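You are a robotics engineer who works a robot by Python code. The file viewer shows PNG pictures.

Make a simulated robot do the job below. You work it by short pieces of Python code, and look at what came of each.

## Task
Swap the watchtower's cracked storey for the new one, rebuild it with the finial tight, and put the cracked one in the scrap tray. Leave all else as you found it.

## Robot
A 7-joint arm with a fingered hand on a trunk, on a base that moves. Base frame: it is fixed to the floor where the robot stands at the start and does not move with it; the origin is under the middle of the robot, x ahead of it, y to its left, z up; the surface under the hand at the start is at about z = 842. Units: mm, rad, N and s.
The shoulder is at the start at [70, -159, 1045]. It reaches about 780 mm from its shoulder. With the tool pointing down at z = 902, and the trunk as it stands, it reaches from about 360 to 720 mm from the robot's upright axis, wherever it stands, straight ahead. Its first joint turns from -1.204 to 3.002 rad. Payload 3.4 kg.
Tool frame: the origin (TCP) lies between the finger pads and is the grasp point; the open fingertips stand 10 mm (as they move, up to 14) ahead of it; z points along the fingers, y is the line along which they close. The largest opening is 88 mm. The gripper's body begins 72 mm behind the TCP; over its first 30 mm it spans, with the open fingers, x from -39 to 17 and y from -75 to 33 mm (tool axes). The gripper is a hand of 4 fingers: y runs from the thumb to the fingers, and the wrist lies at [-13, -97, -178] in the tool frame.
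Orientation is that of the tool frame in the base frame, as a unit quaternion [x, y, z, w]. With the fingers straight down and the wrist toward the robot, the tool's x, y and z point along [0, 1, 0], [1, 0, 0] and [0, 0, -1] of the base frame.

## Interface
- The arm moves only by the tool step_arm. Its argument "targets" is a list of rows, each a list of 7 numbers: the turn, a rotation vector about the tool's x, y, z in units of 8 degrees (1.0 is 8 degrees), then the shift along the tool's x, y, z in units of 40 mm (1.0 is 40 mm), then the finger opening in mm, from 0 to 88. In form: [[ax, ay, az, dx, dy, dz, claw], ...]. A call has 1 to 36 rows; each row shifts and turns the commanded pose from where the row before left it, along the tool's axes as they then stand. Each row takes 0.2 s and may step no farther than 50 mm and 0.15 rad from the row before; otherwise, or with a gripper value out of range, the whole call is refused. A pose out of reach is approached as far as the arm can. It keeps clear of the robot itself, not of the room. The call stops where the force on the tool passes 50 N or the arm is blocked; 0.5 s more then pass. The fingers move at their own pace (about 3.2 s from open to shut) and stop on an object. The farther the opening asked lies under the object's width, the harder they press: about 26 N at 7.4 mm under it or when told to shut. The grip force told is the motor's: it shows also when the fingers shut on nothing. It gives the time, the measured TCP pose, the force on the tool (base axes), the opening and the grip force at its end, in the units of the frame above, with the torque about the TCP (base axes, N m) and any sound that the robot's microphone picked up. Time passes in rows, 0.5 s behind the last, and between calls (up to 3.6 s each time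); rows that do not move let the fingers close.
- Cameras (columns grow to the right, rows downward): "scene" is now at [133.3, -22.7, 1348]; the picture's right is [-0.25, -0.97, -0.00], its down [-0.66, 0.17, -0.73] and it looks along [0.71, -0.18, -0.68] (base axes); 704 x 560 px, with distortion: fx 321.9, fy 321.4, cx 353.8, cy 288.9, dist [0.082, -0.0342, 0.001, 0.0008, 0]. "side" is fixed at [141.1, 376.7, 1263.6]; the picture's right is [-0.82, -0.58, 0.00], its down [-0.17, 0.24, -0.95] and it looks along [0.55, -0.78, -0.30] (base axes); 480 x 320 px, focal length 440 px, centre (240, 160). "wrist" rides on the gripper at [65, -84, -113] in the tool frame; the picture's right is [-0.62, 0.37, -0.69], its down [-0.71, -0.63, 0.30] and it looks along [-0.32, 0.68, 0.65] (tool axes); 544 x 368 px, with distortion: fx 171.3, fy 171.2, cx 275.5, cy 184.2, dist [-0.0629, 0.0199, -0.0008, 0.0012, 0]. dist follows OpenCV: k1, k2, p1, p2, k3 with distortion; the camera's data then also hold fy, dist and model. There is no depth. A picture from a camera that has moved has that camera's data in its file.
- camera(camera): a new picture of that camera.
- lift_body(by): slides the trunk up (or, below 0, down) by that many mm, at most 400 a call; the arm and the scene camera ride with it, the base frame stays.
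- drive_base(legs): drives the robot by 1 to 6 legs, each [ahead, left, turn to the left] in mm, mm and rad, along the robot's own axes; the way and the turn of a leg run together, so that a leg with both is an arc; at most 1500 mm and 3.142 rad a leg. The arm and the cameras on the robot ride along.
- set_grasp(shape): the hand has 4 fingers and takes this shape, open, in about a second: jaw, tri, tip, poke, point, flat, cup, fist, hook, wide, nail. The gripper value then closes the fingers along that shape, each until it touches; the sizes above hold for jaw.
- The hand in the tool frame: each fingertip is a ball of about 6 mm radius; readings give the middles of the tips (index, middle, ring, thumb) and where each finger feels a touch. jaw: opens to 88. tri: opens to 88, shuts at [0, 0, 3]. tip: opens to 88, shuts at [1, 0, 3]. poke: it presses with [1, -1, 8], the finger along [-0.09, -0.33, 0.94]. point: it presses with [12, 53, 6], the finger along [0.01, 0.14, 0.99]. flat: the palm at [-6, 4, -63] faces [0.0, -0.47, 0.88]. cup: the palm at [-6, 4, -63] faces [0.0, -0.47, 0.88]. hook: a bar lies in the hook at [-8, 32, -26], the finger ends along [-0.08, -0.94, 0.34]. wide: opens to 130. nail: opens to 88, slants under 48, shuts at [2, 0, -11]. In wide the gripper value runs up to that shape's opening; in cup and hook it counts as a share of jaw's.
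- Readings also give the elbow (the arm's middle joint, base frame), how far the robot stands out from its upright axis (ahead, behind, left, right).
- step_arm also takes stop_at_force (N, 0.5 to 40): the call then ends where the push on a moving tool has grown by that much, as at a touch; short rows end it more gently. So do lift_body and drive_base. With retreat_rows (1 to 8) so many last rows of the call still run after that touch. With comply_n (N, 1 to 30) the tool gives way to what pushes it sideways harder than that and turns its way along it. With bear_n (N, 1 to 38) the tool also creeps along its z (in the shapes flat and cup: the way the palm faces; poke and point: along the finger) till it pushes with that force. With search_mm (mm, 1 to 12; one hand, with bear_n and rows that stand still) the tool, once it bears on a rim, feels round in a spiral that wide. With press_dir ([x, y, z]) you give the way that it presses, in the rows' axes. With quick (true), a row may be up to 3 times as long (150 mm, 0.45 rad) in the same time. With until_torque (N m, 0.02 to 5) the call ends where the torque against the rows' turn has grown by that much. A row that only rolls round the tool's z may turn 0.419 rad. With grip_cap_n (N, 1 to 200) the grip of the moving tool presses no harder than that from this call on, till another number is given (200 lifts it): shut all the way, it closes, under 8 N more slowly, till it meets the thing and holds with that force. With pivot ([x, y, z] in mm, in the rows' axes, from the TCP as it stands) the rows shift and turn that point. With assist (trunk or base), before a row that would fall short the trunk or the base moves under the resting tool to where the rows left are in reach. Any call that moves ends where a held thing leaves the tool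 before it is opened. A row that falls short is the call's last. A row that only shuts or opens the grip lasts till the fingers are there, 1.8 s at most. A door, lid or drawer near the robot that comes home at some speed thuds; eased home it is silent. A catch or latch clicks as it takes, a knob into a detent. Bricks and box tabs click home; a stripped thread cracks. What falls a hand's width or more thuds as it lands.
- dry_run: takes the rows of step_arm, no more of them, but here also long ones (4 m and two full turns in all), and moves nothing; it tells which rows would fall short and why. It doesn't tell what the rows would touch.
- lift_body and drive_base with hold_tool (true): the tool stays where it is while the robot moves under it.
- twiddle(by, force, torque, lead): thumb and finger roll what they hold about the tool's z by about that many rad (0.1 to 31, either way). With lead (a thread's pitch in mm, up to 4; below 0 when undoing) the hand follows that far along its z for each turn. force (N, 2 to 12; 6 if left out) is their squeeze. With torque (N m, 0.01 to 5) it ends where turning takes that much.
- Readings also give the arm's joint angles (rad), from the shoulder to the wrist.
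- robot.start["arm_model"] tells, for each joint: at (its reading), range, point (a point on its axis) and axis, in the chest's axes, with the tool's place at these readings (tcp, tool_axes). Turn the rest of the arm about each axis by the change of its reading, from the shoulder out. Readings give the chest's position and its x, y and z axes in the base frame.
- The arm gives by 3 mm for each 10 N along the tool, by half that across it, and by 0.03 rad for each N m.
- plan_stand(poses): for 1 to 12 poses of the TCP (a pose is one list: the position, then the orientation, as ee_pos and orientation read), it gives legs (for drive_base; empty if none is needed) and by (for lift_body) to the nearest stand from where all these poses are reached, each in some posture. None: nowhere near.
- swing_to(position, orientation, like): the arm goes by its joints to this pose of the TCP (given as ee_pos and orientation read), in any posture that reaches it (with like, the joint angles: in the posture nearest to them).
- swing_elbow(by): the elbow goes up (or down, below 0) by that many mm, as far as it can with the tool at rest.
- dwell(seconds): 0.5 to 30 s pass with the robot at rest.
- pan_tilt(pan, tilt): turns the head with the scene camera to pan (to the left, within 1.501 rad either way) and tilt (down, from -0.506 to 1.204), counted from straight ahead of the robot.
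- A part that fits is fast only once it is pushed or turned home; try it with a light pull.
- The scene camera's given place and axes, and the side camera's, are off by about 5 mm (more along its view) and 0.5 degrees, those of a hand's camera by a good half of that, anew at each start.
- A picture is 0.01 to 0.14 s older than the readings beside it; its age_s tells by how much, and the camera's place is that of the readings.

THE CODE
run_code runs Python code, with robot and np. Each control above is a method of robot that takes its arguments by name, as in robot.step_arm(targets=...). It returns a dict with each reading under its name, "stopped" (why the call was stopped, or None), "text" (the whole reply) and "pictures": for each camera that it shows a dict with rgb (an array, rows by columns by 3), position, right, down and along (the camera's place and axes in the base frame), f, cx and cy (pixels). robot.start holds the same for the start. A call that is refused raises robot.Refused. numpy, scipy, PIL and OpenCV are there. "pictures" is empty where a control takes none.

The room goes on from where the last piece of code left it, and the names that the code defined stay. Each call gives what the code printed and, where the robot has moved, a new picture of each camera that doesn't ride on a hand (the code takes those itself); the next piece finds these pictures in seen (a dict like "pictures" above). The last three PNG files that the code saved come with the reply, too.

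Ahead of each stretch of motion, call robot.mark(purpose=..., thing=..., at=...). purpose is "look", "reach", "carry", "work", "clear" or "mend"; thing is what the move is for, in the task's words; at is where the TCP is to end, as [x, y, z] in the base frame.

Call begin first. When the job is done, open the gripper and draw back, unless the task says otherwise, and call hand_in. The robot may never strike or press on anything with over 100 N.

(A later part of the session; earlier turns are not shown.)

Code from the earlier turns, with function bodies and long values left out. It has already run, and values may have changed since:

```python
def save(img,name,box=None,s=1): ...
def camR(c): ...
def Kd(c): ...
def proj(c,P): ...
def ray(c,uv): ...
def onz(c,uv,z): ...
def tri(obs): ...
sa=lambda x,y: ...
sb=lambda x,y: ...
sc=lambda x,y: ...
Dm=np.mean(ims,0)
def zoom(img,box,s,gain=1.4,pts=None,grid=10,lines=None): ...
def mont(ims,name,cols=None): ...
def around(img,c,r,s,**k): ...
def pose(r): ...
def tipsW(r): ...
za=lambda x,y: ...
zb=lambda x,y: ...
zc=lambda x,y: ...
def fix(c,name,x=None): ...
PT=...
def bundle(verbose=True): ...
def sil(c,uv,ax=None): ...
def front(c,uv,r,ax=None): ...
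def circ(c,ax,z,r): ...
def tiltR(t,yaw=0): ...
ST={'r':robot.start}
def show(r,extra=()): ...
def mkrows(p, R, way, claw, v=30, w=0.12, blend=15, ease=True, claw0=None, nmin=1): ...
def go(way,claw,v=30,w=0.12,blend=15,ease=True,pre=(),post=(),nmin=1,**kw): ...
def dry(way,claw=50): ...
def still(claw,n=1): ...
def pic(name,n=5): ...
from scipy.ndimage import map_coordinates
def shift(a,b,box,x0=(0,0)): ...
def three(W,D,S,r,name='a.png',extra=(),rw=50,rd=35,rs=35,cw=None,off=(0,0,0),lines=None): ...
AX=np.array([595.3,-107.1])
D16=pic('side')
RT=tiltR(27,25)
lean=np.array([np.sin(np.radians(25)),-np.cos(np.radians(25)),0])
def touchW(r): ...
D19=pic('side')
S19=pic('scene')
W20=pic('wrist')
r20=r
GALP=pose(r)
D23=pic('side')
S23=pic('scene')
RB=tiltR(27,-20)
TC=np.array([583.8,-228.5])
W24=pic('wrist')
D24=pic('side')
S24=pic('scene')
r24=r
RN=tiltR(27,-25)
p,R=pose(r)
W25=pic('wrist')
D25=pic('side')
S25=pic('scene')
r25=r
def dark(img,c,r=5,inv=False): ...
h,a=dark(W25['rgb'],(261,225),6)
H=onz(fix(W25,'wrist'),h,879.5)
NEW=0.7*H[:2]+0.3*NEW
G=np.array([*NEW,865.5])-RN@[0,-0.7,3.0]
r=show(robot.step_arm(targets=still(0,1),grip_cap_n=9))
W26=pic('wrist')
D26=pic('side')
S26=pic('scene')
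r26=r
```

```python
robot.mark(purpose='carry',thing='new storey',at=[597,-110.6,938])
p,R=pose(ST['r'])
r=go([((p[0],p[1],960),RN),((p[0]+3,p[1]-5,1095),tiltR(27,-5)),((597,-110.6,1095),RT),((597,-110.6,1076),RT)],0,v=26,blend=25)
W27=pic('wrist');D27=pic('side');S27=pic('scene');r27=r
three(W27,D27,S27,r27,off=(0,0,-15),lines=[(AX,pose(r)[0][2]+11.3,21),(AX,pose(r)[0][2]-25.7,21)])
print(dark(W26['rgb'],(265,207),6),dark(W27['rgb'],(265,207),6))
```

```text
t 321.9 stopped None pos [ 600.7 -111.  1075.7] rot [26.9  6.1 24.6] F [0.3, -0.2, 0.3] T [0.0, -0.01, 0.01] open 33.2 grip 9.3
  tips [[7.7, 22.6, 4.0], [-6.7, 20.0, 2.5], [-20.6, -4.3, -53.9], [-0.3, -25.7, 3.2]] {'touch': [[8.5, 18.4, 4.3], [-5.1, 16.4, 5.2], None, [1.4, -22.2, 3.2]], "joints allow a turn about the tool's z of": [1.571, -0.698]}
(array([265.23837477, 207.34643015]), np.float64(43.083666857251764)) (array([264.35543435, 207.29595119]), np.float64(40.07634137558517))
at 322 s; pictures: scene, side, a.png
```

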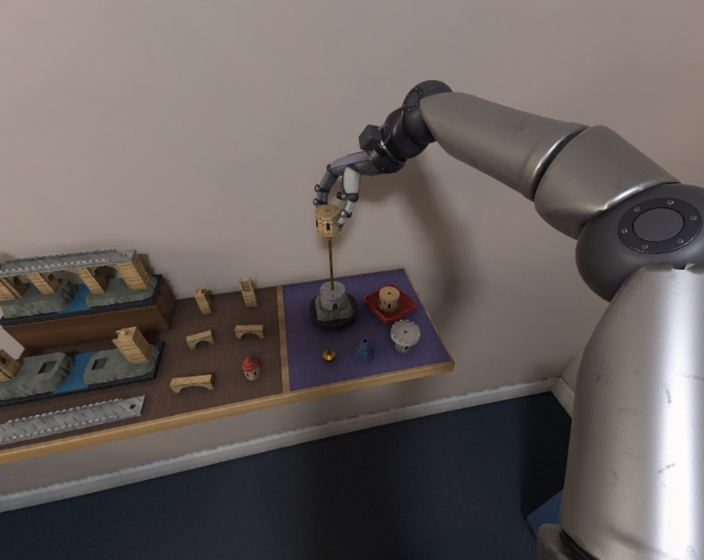

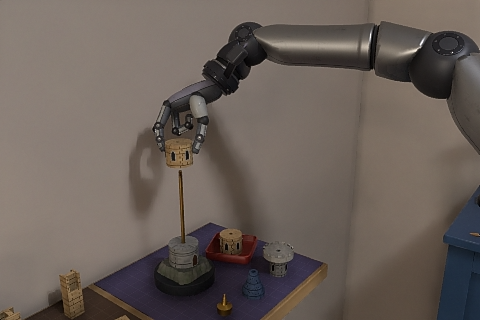

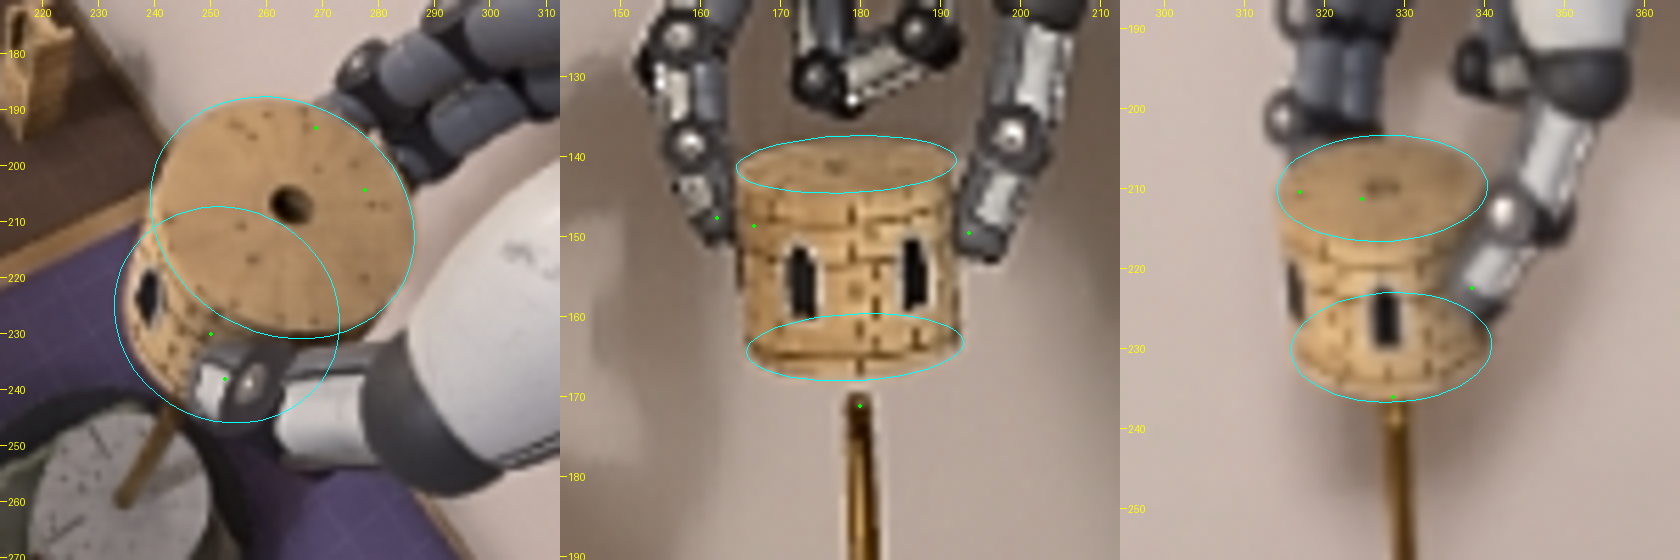

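```python
def edge(img,v,u0,r=2.5,ch=2):
    us=np.arange(u0-r,u0+r+.01,.1)
    g=np.asarray(img,float)[int(v)][:,ch] if isinstance(ch,int) else np.asarray(img,float)[int(v)]@np.array(ch)
    pr=map_coordinates(g,[us],order=3); d=np.abs(np.gradient(pr)); k=d.argmax()
    wt=np.clip(d-0.5*d[k],0,None)*(np.abs(us-us[k])<1.5)
    return float((wt*us).sum()/wt.sum())
def rodline(c,name,z0,z1):
    cc=fix(c,name); q=proj(cc,[[*AX,z0],[*AX,z1]]); out=[]
    hw=2.9*cc['f']/np.linalg.norm(np.array([*AX,z1])-cc['position'])
    for v in range(int(q[1,1])+1,int(q[0,1])):
        u=np.interp(v,q[::-1,1],q[::-1,0]); a=edge(c['rgb'],v,u-hw,1.6);b=edge(c['rgb'],v,u+hw,1.6)
        out.append((sil(cc,((a+b)/2,v))[0],sil(cc,(b,v))[0]-sil(cc,(a,v))[0],sil(cc,(u,v))[1]))
    o=np.array(out); return np.median(o[:,0]).round(2),np.median(o[:,1]).round(2),np.polyfit(o[:,2]-1040,o[:,0],1).round(3)
def sil(c,uv,ax=None):
    ax=AX if ax is None else ax
    v=ray(c,uv);p=c['position']
    t=((ax-p[:2])@v[:2])/(v[:2]@v[:2]);X=p+t*v
    n=np.array([v[1],-v[0]]);n/=np.linalg.norm(n)
    return round(float((X[:2]-ax)@n),2),round(float(X[2]),1)
def sides(c,name,z0,z1,rad,ch=(1,0,-1.2)):
    cc=fix(c,name); q=proj(cc,[[*AX,z0],[*AX,z1]])
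    d=AX-cc['position'][:2];n=np.array([d[1],-d[0]])/np.linalg.norm(d)
    print(name,'n',n.round(3))
    for v in range(int(q[1,1])+1,int(q[0,1])+1):
        z=np.interp(v,q[::-1,1],[z1,z0]); e=proj(cc,[[*(AX-n*rad),z],[*(AX+n*rad),z]])
        o=[]
        for chh in (ch,(.33,.33,.33)):
            a=sil(cc,(edge(c['rgb'],v,e[0,0],2.2,chh),v))[0];b=sil(cc,(edge(c['rgb'],v,e[1,0],2.2,chh),v))[0]
            o.append('L %.1f R %.1f mid %.2f w %.1f'%(a,b,(a+b)/2,b-a))
        print('  v',v,'z %.0f'%z,' | '.join(o))
print('rod side',rodline(D27,'side',965,1028),'scene',rodline(S27,'scene',970,1026))
sides(D27,'side',1051,1067,21);sides(S27,'scene',1050,1062,21)
print('cracked ref');print('rod side',rodline(D23,'side',965,1028),'scene',rodline(S23,'scene',970,1026))
sides(D23,'side',1052,1061,21);sides(S23,'scene',1052,1060,21)
mont([zoom(D27['rgb'],(158,132,202,180),14,grid=5),zoom(S27['rgb'],(306,198,350,246),14,grid=5)],'a.png')
```

```text
rod side (np.float64(-0.29), np.float64(5.7), array([ 0.  , -0.28])) scene (np.float64(0.18), np.float64(4.97), array([-0.007, -0.06 ]))
side n [-0.726 -0.687]
  v 154 z 1066 L -22.1 R 20.1 mid -0.96 w 42.2 | L -21.4 R 20.3 mid -0.57 w 41.7
  v 155 z 1064 L -22.1 R 20.5 mid -0.82 w 42.6 | L -21.6 R 20.6 mid -0.50 w 42.3
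  v 156 z 1063 L -22.0 R 20.5 mid -0.73 w 42.5 | L -22.1 R 20.6 mid -0.74 w 42.7
  v 157 z 1061 L -20.1 R 20.7 mid 0.29 w 40.9 | L -22.0 R 20.7 mid -0.68 w 42.7
  v 158 z 1059 L -20.5 R 20.7 mid 0.09 w 41.2 | L -20.8 R 20.6 mid -0.09 w 41.3
  v 159 z 1058 L -20.9 R 20.6 mid -0.13 w 41.4 | L -20.9 R 20.6 mid -0.18 w 41.5
  v 160 z 1056 L -20.8 R 20.5 mid -0.13 w 41.3 | L -20.6 R 20.6 mid -0.04 w 41.2
  v 161 z 1055 L -20.7 R 20.6 mid -0.06 w 41.3 | L -20.4 R 20.2 mid -0.09 w 40.7
  v 162 z 1053 L -21.0 R 20.5 mid -0.25 w 41.5 | L -21.2 R 20.3 mid -0.47 w 41.5
  v 163 z 1051 L -21.2 R 20.3 mid -0.47 w 41.5 | L -21.2 R 20.4 mid -0.39 w 41.6
scene n [-0.171 -0.985]
  v 224 z 1061 L -20.5 R 22.5 mid 1.03 w 43.0 | L -20.7 R 24.3 mid 1.81 w 45.0
  v 225 z 1059 L -20.5 R 21.0 mid 0.22 w 41.5 | L -20.7 R 23.9 mid 1.61 w 44.6
  v 226 z 1057 L -20.0 R 20.4 mid 0.21 w 40.5 | L -18.3 R 22.8 mid 2.24 w 41.0
  v 227 z 1055 L -19.9 R 20.6 mid 0.31 w 40.5 | L -19.8 R 17.6 mid -1.12 w 37.3
  v 228 z 1053 L -20.4 R 20.4 mid -0.03 w 40.8 | L -21.2 R 20.7 mid -0.27 w 41.9
  v 229 z 1051 L -20.3 R 20.6 mid 0.12 w 40.9 | L -21.1 R 20.7 mid -0.23 w 41.8
cracked ref
rod side (np.float64(-0.3), np.float64(5.71), array([ 0.  , -0.28])) scene (np.float64(0.24), np.float64(4.96), array([-0.007, -0.004]))
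side n [-0.726 -0.687]
  v 158 z 1060 L -21.0 R 20.9 mid -0.05 w 41.9 | L -20.6 R 21.1 mid 0.25 w 41.8
  v 159 z 1058 L -21.0 R 20.9 mid -0.04 w 41.8 | L -20.7 R 21.3 mid 0.28 w 42.0
  v 160 z 1056 L -21.0 R 20.8 mid -0.06 w 41.8 | L -21.0 R 21.2 mid 0.08 w 42.2
  v 161 z 1055 L -20.9 R 21.4 mid 0.27 w 42.3 | L -21.2 R 21.8 mid 0.30 w 43.0
  v 162 z 1053 L -21.0 R 20.8 mid -0.11 w 41.9 | L -21.3 R 20.6 mid -0.32 w 41.9
scene n [-0.171 -0.985]
  v 225 z 1060 L -21.2 R 20.2 mid -0.47 w 41.5 | L -17.8 R 21.6 mid 1.88 w 39.5
  v 226 z 1058 L -20.8 R 18.1 mid -1.39 w 38.9 | L -19.2 R 20.4 mid 0.59 w 39.5
  v 227 z 1056 L -20.8 R 20.0 mid -0.41 w 40.9 | L -19.4 R 20.1 mid 0.35 w 39.5
  v 228 z 1054 L -21.0 R 20.1 mid -0.46 w 41.1 | L -19.4 R 20.1 mid 0.33 w 39.5
at 322 s; pictures: a.png
```

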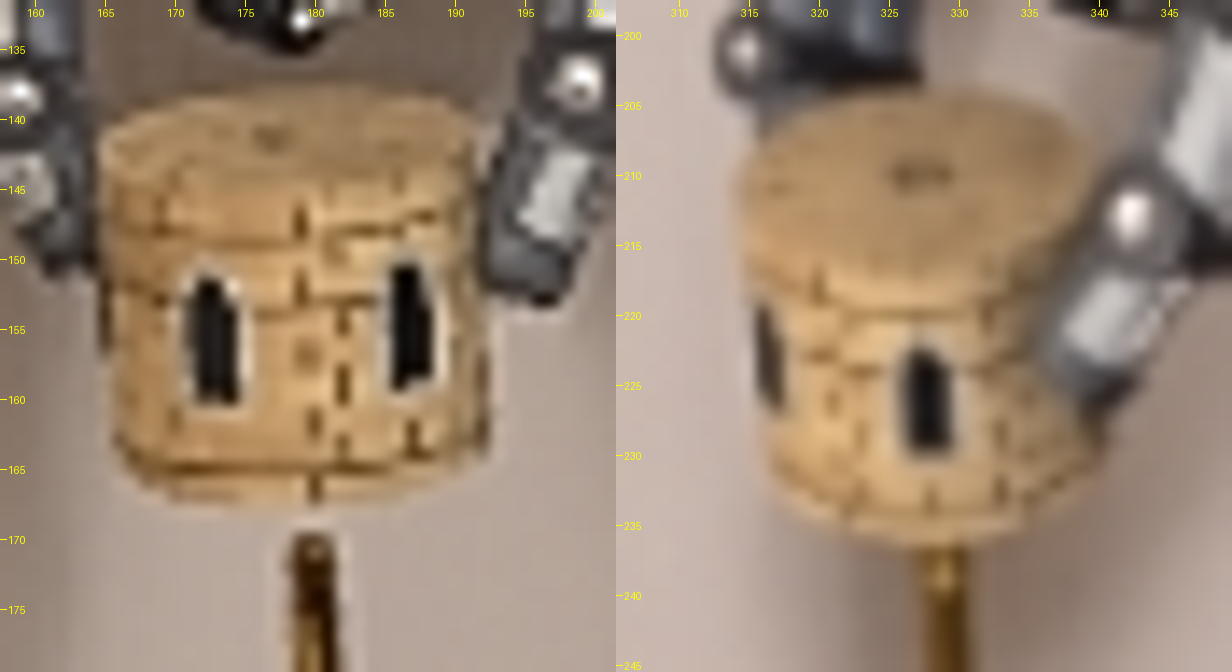

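```python
def down(d,v,f=3,claw=0,dxy=(0,0),**kw):
    p,R=pose(ST['r']); return go([(p+[dxy[0],dxy[1],-d],R)],claw,v=v,ease=False,stop_at_force=f,**kw)
r=down(24,2.5)
if r['stopped'] is None:
    p,R=pose(r)
    rows=mkrows(p,R,[((p[0],p[1],945),R)],0,v=5,ease=False)+mkrows(p,R,[(p+[0,0,-14],R)],0,v=2,ease=False)
    r=show(robot.step_arm(targets=rows,stop_at_force=3))
W28=pic('wrist');D28=pic('side');S28=pic('scene');r28=r
three(W28,D28,S28,r28,off=(0,0,-10),lines=[(AX,949,21),(AX,912,21)])
print('base',shift(Dm,D28['rgb'],(160,252,205,283)))
```

```text
t 324.3 stopped None pos [ 601.  -113.7 1051.9] rot [26.9  6.1 24.6] F [0.5, -0.1, 0.1] T [0.01, -0.02, 0.01] open 33.2 grip 9.1
  tips [[7.7, 22.6, 4.0], [-6.7, 20.0, 2.5], [-20.6, -4.3, -53.9], [-0.3, -25.7, 3.2]] {'touch': [[7.8, 19.2, 3.7], [-5.1, 16.4, 4.7], None, [1.8, -21.4, 2.6]], "joints allow a turn about the tool's z of": [1.745, -0.873]}
t 330.6 stopped stopped in row 29: the force on the tool changed by as much as was asked; the commanded pose now lies on the row's line, as far along as the tool got pos [ 599.1 -111.9  936.6] rot [26.8  6.2 24.4] F [0.3, 0.3, 2.0] T [0.03, -0.04, 0.03] open 32.8 grip 9.6
  tips [[7.7, 22.6, 4.0], [-7.9, 21.0, 2.8], [-21.2, -4.1, -54.9], [1.2, -25.2, 3.0]] {'touch': [[7.8, 19.8, 4.0], [-4.8, 16.6, 5.5], None, [1.9, -22.3, 3.0]], "joints allow a turn about the tool's z of": [2.094, -1.047], 'stopped in row 29': "the force on the tool changed by as much as was asked; the commanded pose now lies on the row's line, as far along as the tool got"}
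base (array([ 0.03, -0.01,  0.97]), 4.1)
at 331 s; pictures: scene, side, a.png
```

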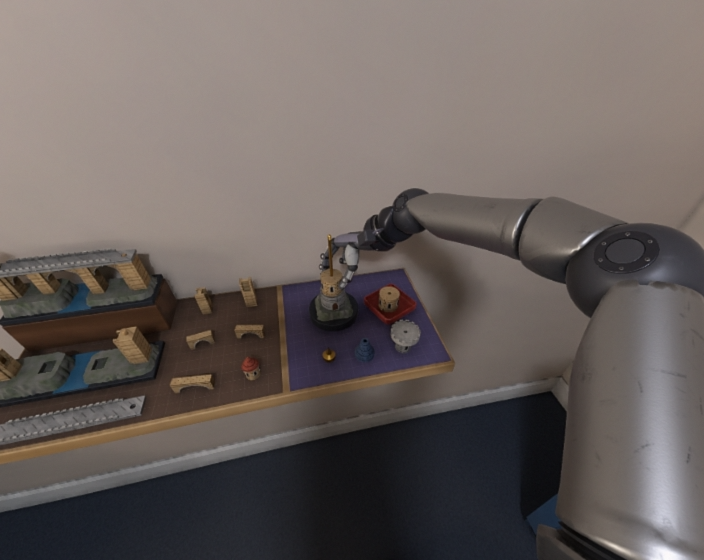

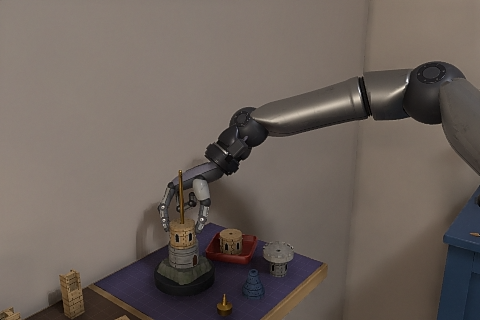

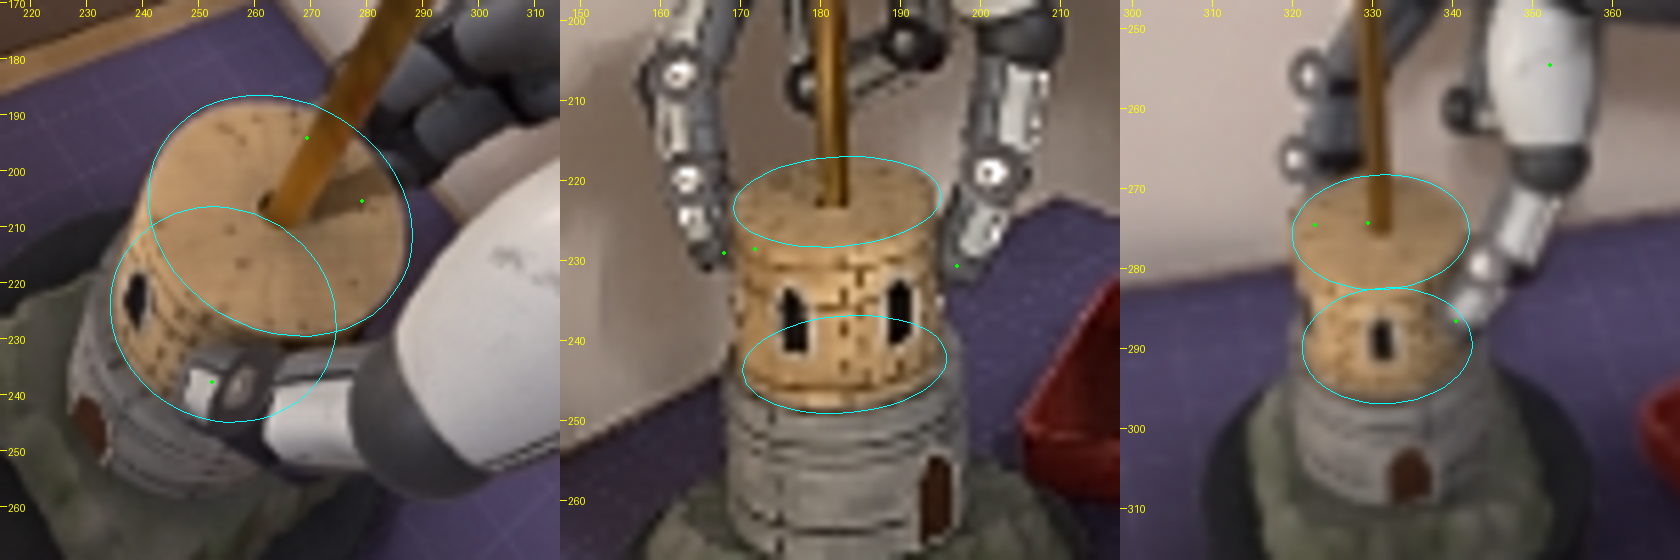

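```python
p,R=pose(ST['r'])
robot.mark(purpose='clear',thing='new storey',at=[500,-212,945])
r=go([(p+[0,0,22],RT),(p+lean*38+[0,0,36],RT),(p+lean*45+[-40,-19,34],RT),((500,-212,945),RT)],64,v=25,blend=20,pre=still(60))
robot.mark(purpose='reach',thing='gallery',at=list(GALP[0]))
show(robot.set_grasp(shape='tip'))
hs,_=dark(S28['rgb'],(405,331),4);hd,_=dark(D28['rgb'],(278,249),4)
HG=tri([(fix(S28,'scene'),hs),(fix(D28,'side'),hd)]);print(hs,hd,HG)
r=go([((*GALP[0][:2],925),RT),((*GALP[0][:2],905),RT)],70,v=20)
W29=pic('wrist');D29=pic('side');S29=pic('scene');r29=r
three(W29,D29,S29,r29,off=(0,0,-10),lines=[(HG[0][:2],884.5,26.5)])
q=proj(fix(W29,'wrist'),HG[0])[0];h,a=dark(W29['rgb'],q,7);print(q,h,a,onz(fix(W29,'wrist'),h,884.5))
```

```text
t 334.1 stopped None pos [ 498.8 -212.6  946.8] rot [26.7  5.8 24.6] F [0.0, 0.4, -0.5] T [0.01, 0.01, 0.0] open 65.6 grip 0.0
  tips [[7.1, 36.8, 3.4], [-7.5, 38.2, 3.2], [-20.8, -6.4, -47.0], [-0.1, -38.8, 2.7]] {"joints allow a turn about the tool's z of": [2.967, -1.571]}
t 335.0 stopped None pos [ 498.7 -212.7  946.7] rot [26.9  5.9 24.7] F [-0.4, 0.0, 0.2] T [0.01, -0.02, -0.03] open 82.7 grip 0.1
  tips [[0.4, 49.9, 1.3], [-8.3, -3.1, -37.9], [-20.8, -6.4, -47.0], [-0.2, -50.4, 1.5]] {}
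[405.07839909 331.27467977] [277.83650022 250.29739284] (array([ 479.7, -219.5,  883.9]), [array([0.1, 0.3]), array([-0.3, -0.3])])
t 336.6 stopped None pos [ 476.  -219.4  903.5] rot [26.9  5.9 24.7] F [0.3, -0.5, -0.5] T [0.01, 0.0, 0.0] open 69.2 grip 0.1
  tips [[-0.1, 40.6, 2.9], [-9.3, -3.3, -39.8], [-20.8, -6.4, -47.0], [-0.7, -41.1, 3.2]] {"joints allow a turn about the tool's z of": [3.316, -1.92]}
[262.77990611 222.69045518] [261.0255642  224.04201669] 35.47271137754465 [ 476.92215115 -219.78101117  884.5       ]
at 337 s; pictures: scene, side, a.png
```

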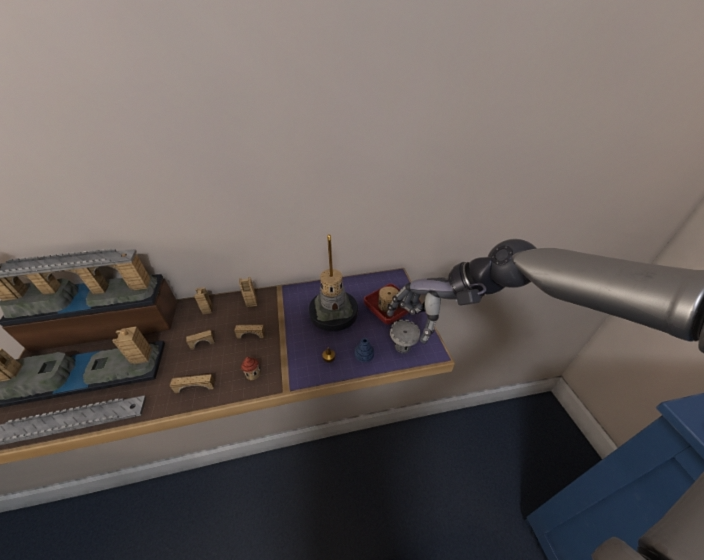

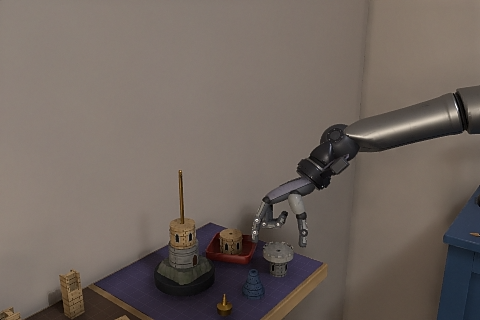

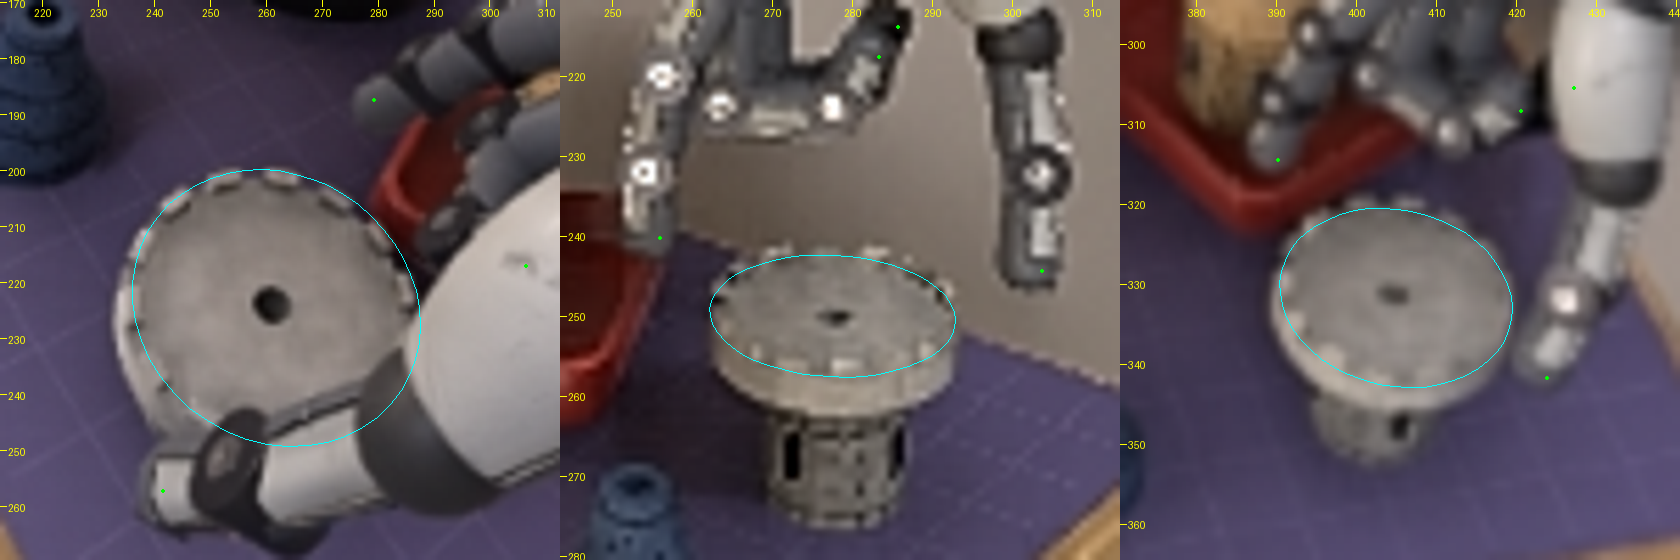

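```python
h20,_=dark(W20['rgb'],(269,214),6);p20=pose(r20)[0]
off=onz(fix(W20,'wrist'),h20,p20[2]+2)-p20;print(h20,off)
Hh=onz(fix(W29,'wrist'),h,883.6)
G=Hh-off;print(G)
r=go([(G,RT)],64,v=5,ease=False,stop_at_force=3)
assert r['stopped'] is None
W30a=pic('wrist');print(dark(W30a['rgb'],(269,214),6))
r=show(robot.step_arm(targets=still(0,1),grip_cap_n=9))
print(touchW(r))
W30=pic('wrist');D30=pic('side');S30=pic('scene');r30=r
print(dark(W30['rgb'],(269,214),6))
three(W30,D30,S30,r30,off=(0,0,0))
```

```text
[269.11149197 214.23732697] [-0.25829356  0.09094168  2.        ]
[ 477.65368581 -219.68695767  881.6       ]
t 338.1 stopped None pos [ 479.7 -220.5  883.4] rot [26.1  5.4 24.3] F [0.1, 0.3, -0.7] T [-0.01, 0.0, 0.01] open 66.6 grip 0.1
  tips [[0.1, 37.3, 3.8], [-8.0, -2.6, -39.1], [-20.8, -6.4, -47.0], [0.2, -39.0, 3.0]] {"joints allow a turn about the tool's z of": [3.316, -1.92]}
(array([265.29661413, 214.99830395]), np.float64(35.03243390569638))
t 340.0 stopped None pos [ 479.6 -220.4  883. ] rot [26.1  5.4 24.3] F [0.8, -0.7, 0.0] T [0.02, -0.02, 0.02] open 48.4 grip 8.8
  tips [[0.2, 29.4, 4.5], [-8.1, -2.2, -45.8], [-20.5, -6.3, -52.3], [0.1, -30.8, 3.0]] {'mean force': [-0.07, 0.17, 0.12], 'touch': [[0.2, 25.8, 3.2], None, None, [0.0, -26.8, 2.8]], "joints allow a turn about the tool's z of": [3.316, -1.92]}
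[array([ 502.4, -208.2,  880.4]), None, None, array([ 454.7, -230.4,  880.3])]
(array([266.12140398, 213.32093255]), np.float64(37.00674252001686))
at 340 s; pictures: scene, side, a.png
```

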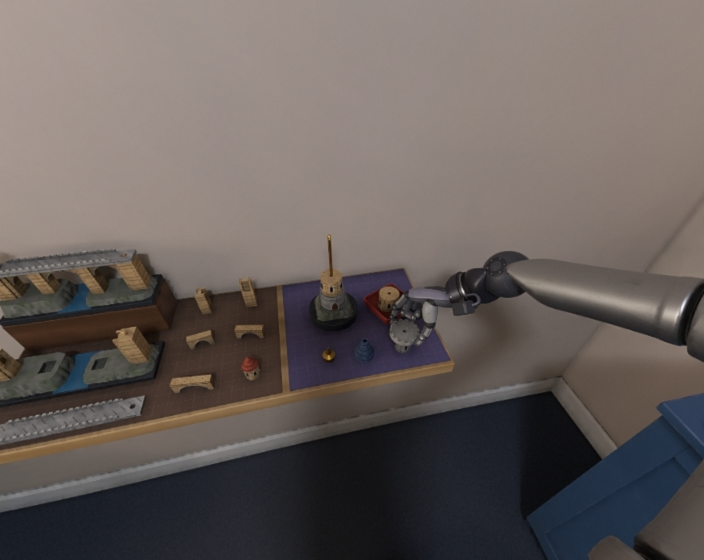

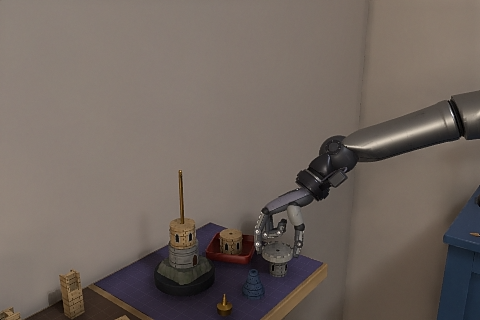

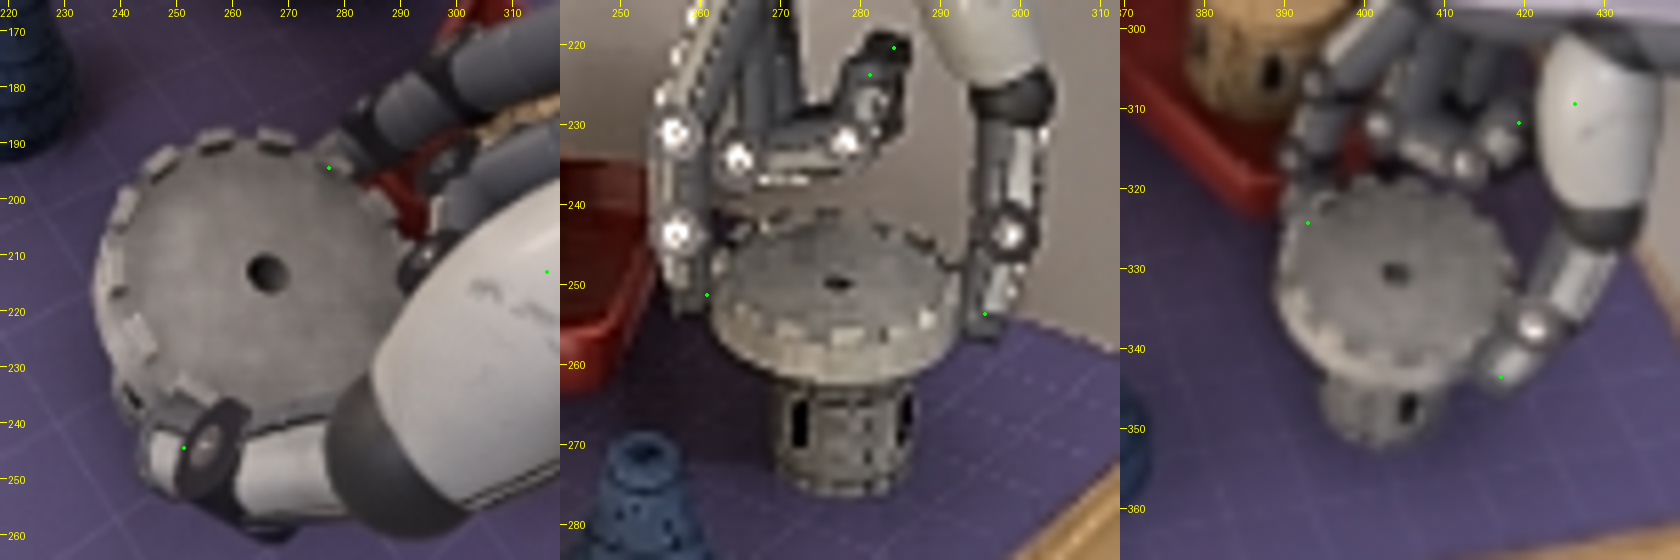

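```python
p,R=pose(ST['r'])
h30,_=dark(W30['rgb'],(266,213),6)
off=onz(fix(W30,'wrist'),h30,p[2]+1)-p;print(off)
Tg=AX-off[:2]+[0.3,0]
robot.mark(purpose='carry',thing='gallery',at=[*Tg,960])
r=go([(p+[0,0,110],R),((535,-165,1078),R),((*Tg,1078),R),((*Tg,1060),R)],0,v=26,blend=25)
W31=pic('wrist');D31=pic('side');S31=pic('scene');r31=r
z=pose(r)[0][2]
three(W31,D31,S31,r31,off=(0,0,-5),lines=[(AX,z+1,26.5)])
print(dark(W31['rgb'],(266,213),6))
print('rod side',rodline(D31,'side',965,1028),'scene',rodline(S31,'scene',975,1026))
mont([zoom(D31['rgb'],(157,140,203,180),14,grid=5),zoom(S31['rgb'],(305,208,351,248),14,grid=5),zoom(D19['rgb'],(157,140,203,180),14,grid=5),zoom(S19['rgb'],(305,208,351,248),14,grid=5)],'b.png',2)
```

```text
[-1.83693969  2.60838268  1.        ]
t 343.6 stopped None pos [ 597.4 -107.1 1058.1] rot [26.   5.8 24.3] F [0.8, 0.1, -0.7] T [0.0, -0.01, 0.05] open 48.1 grip 8.5
  tips [[0.3, 30.0, 4.6], [-7.5, -2.1, -49.2], [-20.9, -3.7, -54.4], [0.1, -30.8, 3.0]] {'touch': [[0.4, 26.1, 2.7], None, None, [0.2, -26.6, 3.2]], "joints allow a turn about the tool's z of": [1.745, -0.873]}
(array([266.23526244, 212.8822129 ]), np.float64(33.74844571975132))
rod side (np.float64(-0.31), np.float64(5.68), array([ 0.001, -0.274])) scene (np.float64(0.28), np.float64(4.84), array([-0.003,  0.176]))
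at 344 s; pictures: scene, side, a.png, b.png
```

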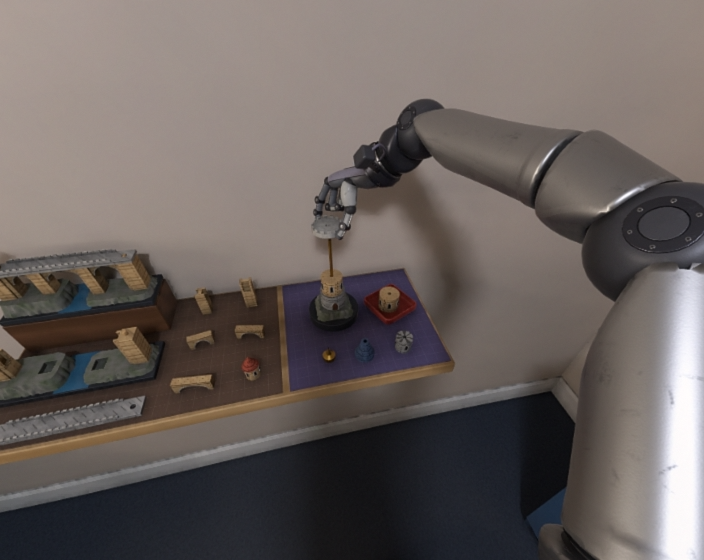

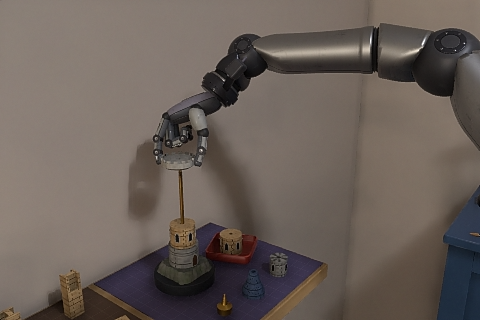

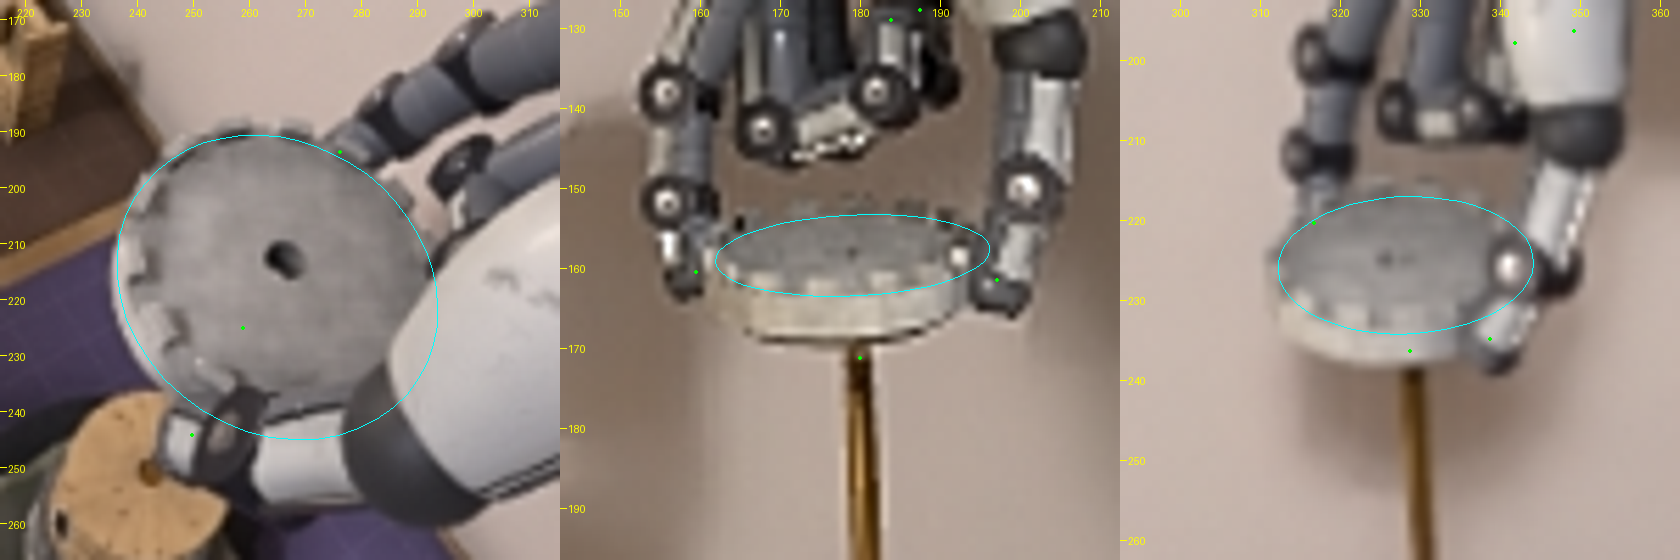

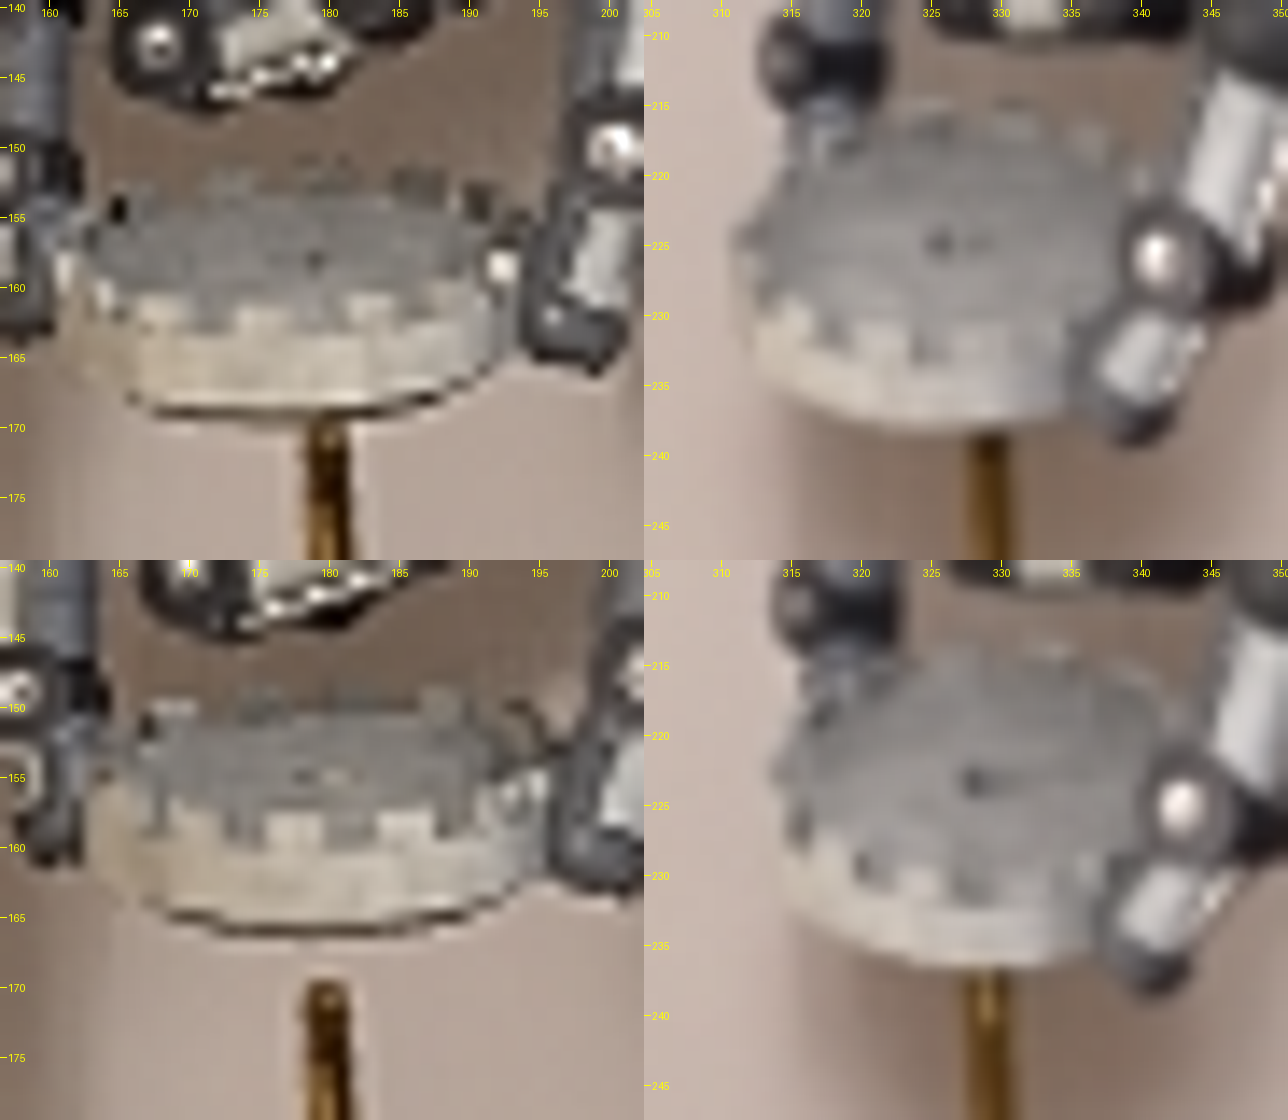

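```python
def nvec(cc):
    d=AX-cc['position'][:2];return np.array([d[1],-d[0]])/np.linalg.norm(d)
def solve(ms):
    A=np.array([nvec(c)/s for c,m,s in ms]);b=np.array([m/s for c,m,s in ms])
    d=np.linalg.lstsq(A,b,rcond=None)[0];print('meas',[round(m,2) for c,m,s in ms],'offset',d.round(2),'res',[round(float(nvec(c)@d-m),2) for c,m,s in ms]);return d
Dc,Sc,Wc=fix(D31,'side'),fix(S31,'scene'),fix(W31,'wrist')
print(sil(Dc,(160.3,160)),sil(Dc,(193.8,160)),sil(Sc,(326.9,224.9)),sil(Sc,(311.1,225.5)),sil(Wc,(266.4,213.0)),sil(Wc,(241.8,250.8)),nvec(Wc))
print('shift vs earlier',shift(D19['rgb'],D31['rgb'],(166,156,193,168),(-2,3)))
mont([zoom(W31['rgb'],(230,238,256,262),20,grid=5,pts=[(241.8,250.8)]),zoom(W31['rgb'],(254,201,280,225),20,grid=5,pts=[(266.4,213.0)])],'a.png')
```

```text
(-29.01, 1058.1) (22.54, 1055.4) (-2.23, 1060.1) (-28.24, 1061.2) (-1.11, 1062.1) (-1.14, 950.8) [ 0.34766852 -0.93761751]
shift vs earlier (array([-2.4 ,  3.29,  0.99]), 12.3)
at 344 s; pictures: a.png
```

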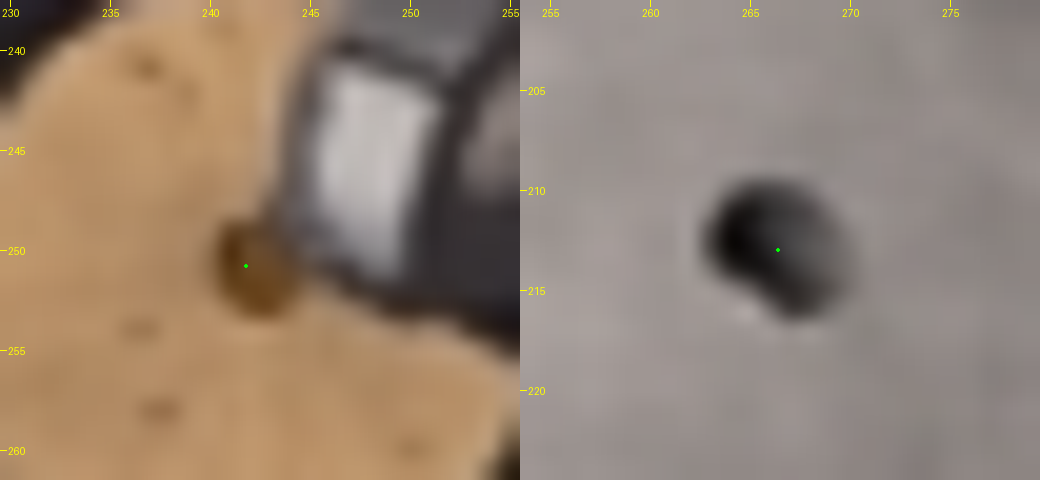

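```python
d=solve([(Dc,-3.23+.3,.3),(Sc,-2.0-.2,.4),(Wc,-1.11-sil(Wc,(242.3,251.1))[0],.6)])
p,R=pose(ST['r'])
r=go([(p+[-d[0],-d[1],-3],R)],0,v=3,ease=False)
W32=pic('wrist');D32=pic('side');S32=pic('scene');r32=r
a=shift(D31['rgb'],D32['rgb'],(164,158,191,168),(2,2));b=shift(S31['rgb'],S32['rgb'],(310,220,338,237),(1,2));print(a,b)
Dc,Sc,Wc=fix(D32,'side'),fix(S32,'scene'),fix(W32,'wrist')
rs=rodline(S32,'scene',975,1022);print(rs)
d=solve([(Dc,sil(Dc,np.array([177.05,160])+a[0][:2])[0]+.3,.3),(Sc,sil(Sc,np.array([327.0,224.9])+b[0][:2])[0]-rs[0],.4)])
mont([zoom(D32['rgb'],(157,140,203,180),12,grid=5),zoom(S32['rgb'],(305,208,351,248),12,grid=5),zoom(W32['rgb'],(228,200,288,260),8,grid=5)],'a.png')
```

```text
meas [-2.93, -2.2, -0.76] offset [2.38 1.77] res [-0.02, 0.05, -0.07]
t 344.5 stopped None pos [ 595.3 -109.1 1055.4] rot [26.   5.8 24.1] F [-1.2, 0.4, -0.5] T [-0.01, -0.04, -0.01] open 48.1 grip 9.2
  tips [[0.3, 30.0, 4.6], [-7.5, -2.1, -49.2], [-20.9, -3.7, -54.4], [0.1, -30.8, 3.0]] {'touch': [[0.2, 26.4, 2.7], None, None, [-0.9, -27.2, 3.1]], "joints allow a turn about the tool's z of": [1.745, -0.873]}
(array([2.28, 1.23, 1.  ]), 9.9) (array([1.59, 1.59, 1.  ]), 5.6)
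(np.float64(0.24), np.float64(4.96), array([-0.003,  0.125]))
meas [0.33, np.float64(0.18)] offset [-0.34 -0.12] res [-0.0, -0.0]
at 344 s; pictures: scene, side, a.png
```

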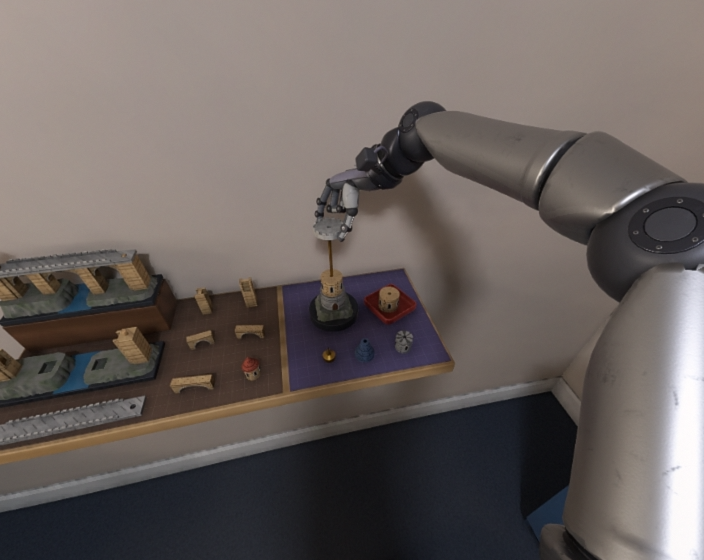

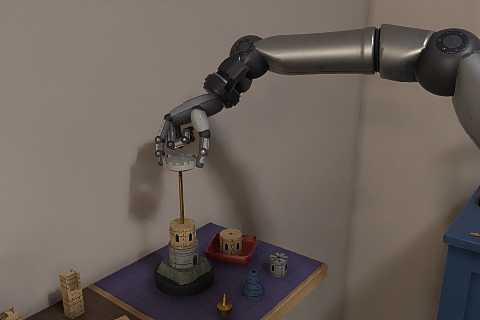

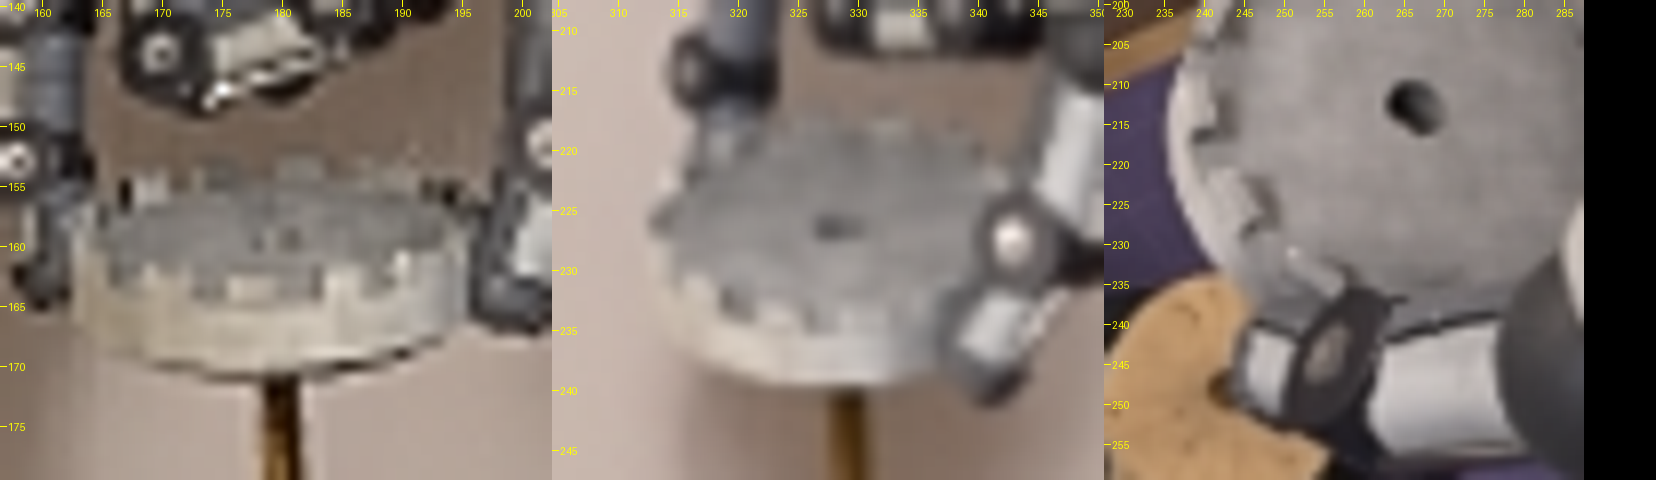

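```python
def thread(d1,zfast,zend,dxy=(0,0),f=3):
    p,R=pose(ST['r'])
    rows=mkrows(p,R,[(p+[dxy[0],dxy[1],-2.5],R)],0,v=3.5,ease=False)
    rows+=mkrows(p,R,[(p+[0,0,-(d1-2.5)],R)],0,v=2.5,ease=False)
    rows+=mkrows(p,R,[(p+[0,0,-(p[2]-d1-zfast)],R)],0,v=5,ease=False)+mkrows(p,R,[(p+[0,0,zend-zfast],R)],0,v=2,ease=False)
    print(len(rows),'rows')
    return show(robot.step_arm(targets=rows,stop_at_force=f))
r=thread(15,966,954,dxy=-d)
W33=pic('wrist');D33=pic('side');S33=pic('scene');r33=r
three(W33,D33,S33,r33,off=(0,0,-5),lines=[(AX,961,26.5)])
print('base',shift(Dm,D33['rgb'],(160,252,205,283)),'gal',shift(D16['rgb'],D33['rgb'],(170,212,194,228)))
```

```text
27 rows
t 350.6 stopped stopped in row 27: the force on the tool changed by as much as was asked; the commanded pose now lies on the row's line, as far along as the tool got pos [ 598.  -109.6  958.5] rot [26.1  5.7 24.2] F [0.8, -0.2, 1.4] T [0.0, 0.0, -0.01] open 47.9 grip 8.4
  tips [[0.8, 30.2, 3.8], [-7.5, -2.1, -49.2], [-20.9, -3.7, -54.4], [0.1, -30.8, 3.0]] {'touch': [[0.3, 25.2, 3.2], None, None, [0.9, -26.7, 3.3]], "joints allow a turn about the tool's z of": [2.094, -1.047], 'stopped in row 27': "the force on the tool changed by as much as was asked; the commanded pose now lies on the row's line, as far along as the tool got"}
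base (array([ 0.02, -0.01,  0.98]), 4.0) gal (array([-0.25,  0.15,  1.06]), 14.7)
at 351 s; pictures: scene, side, a.png
```

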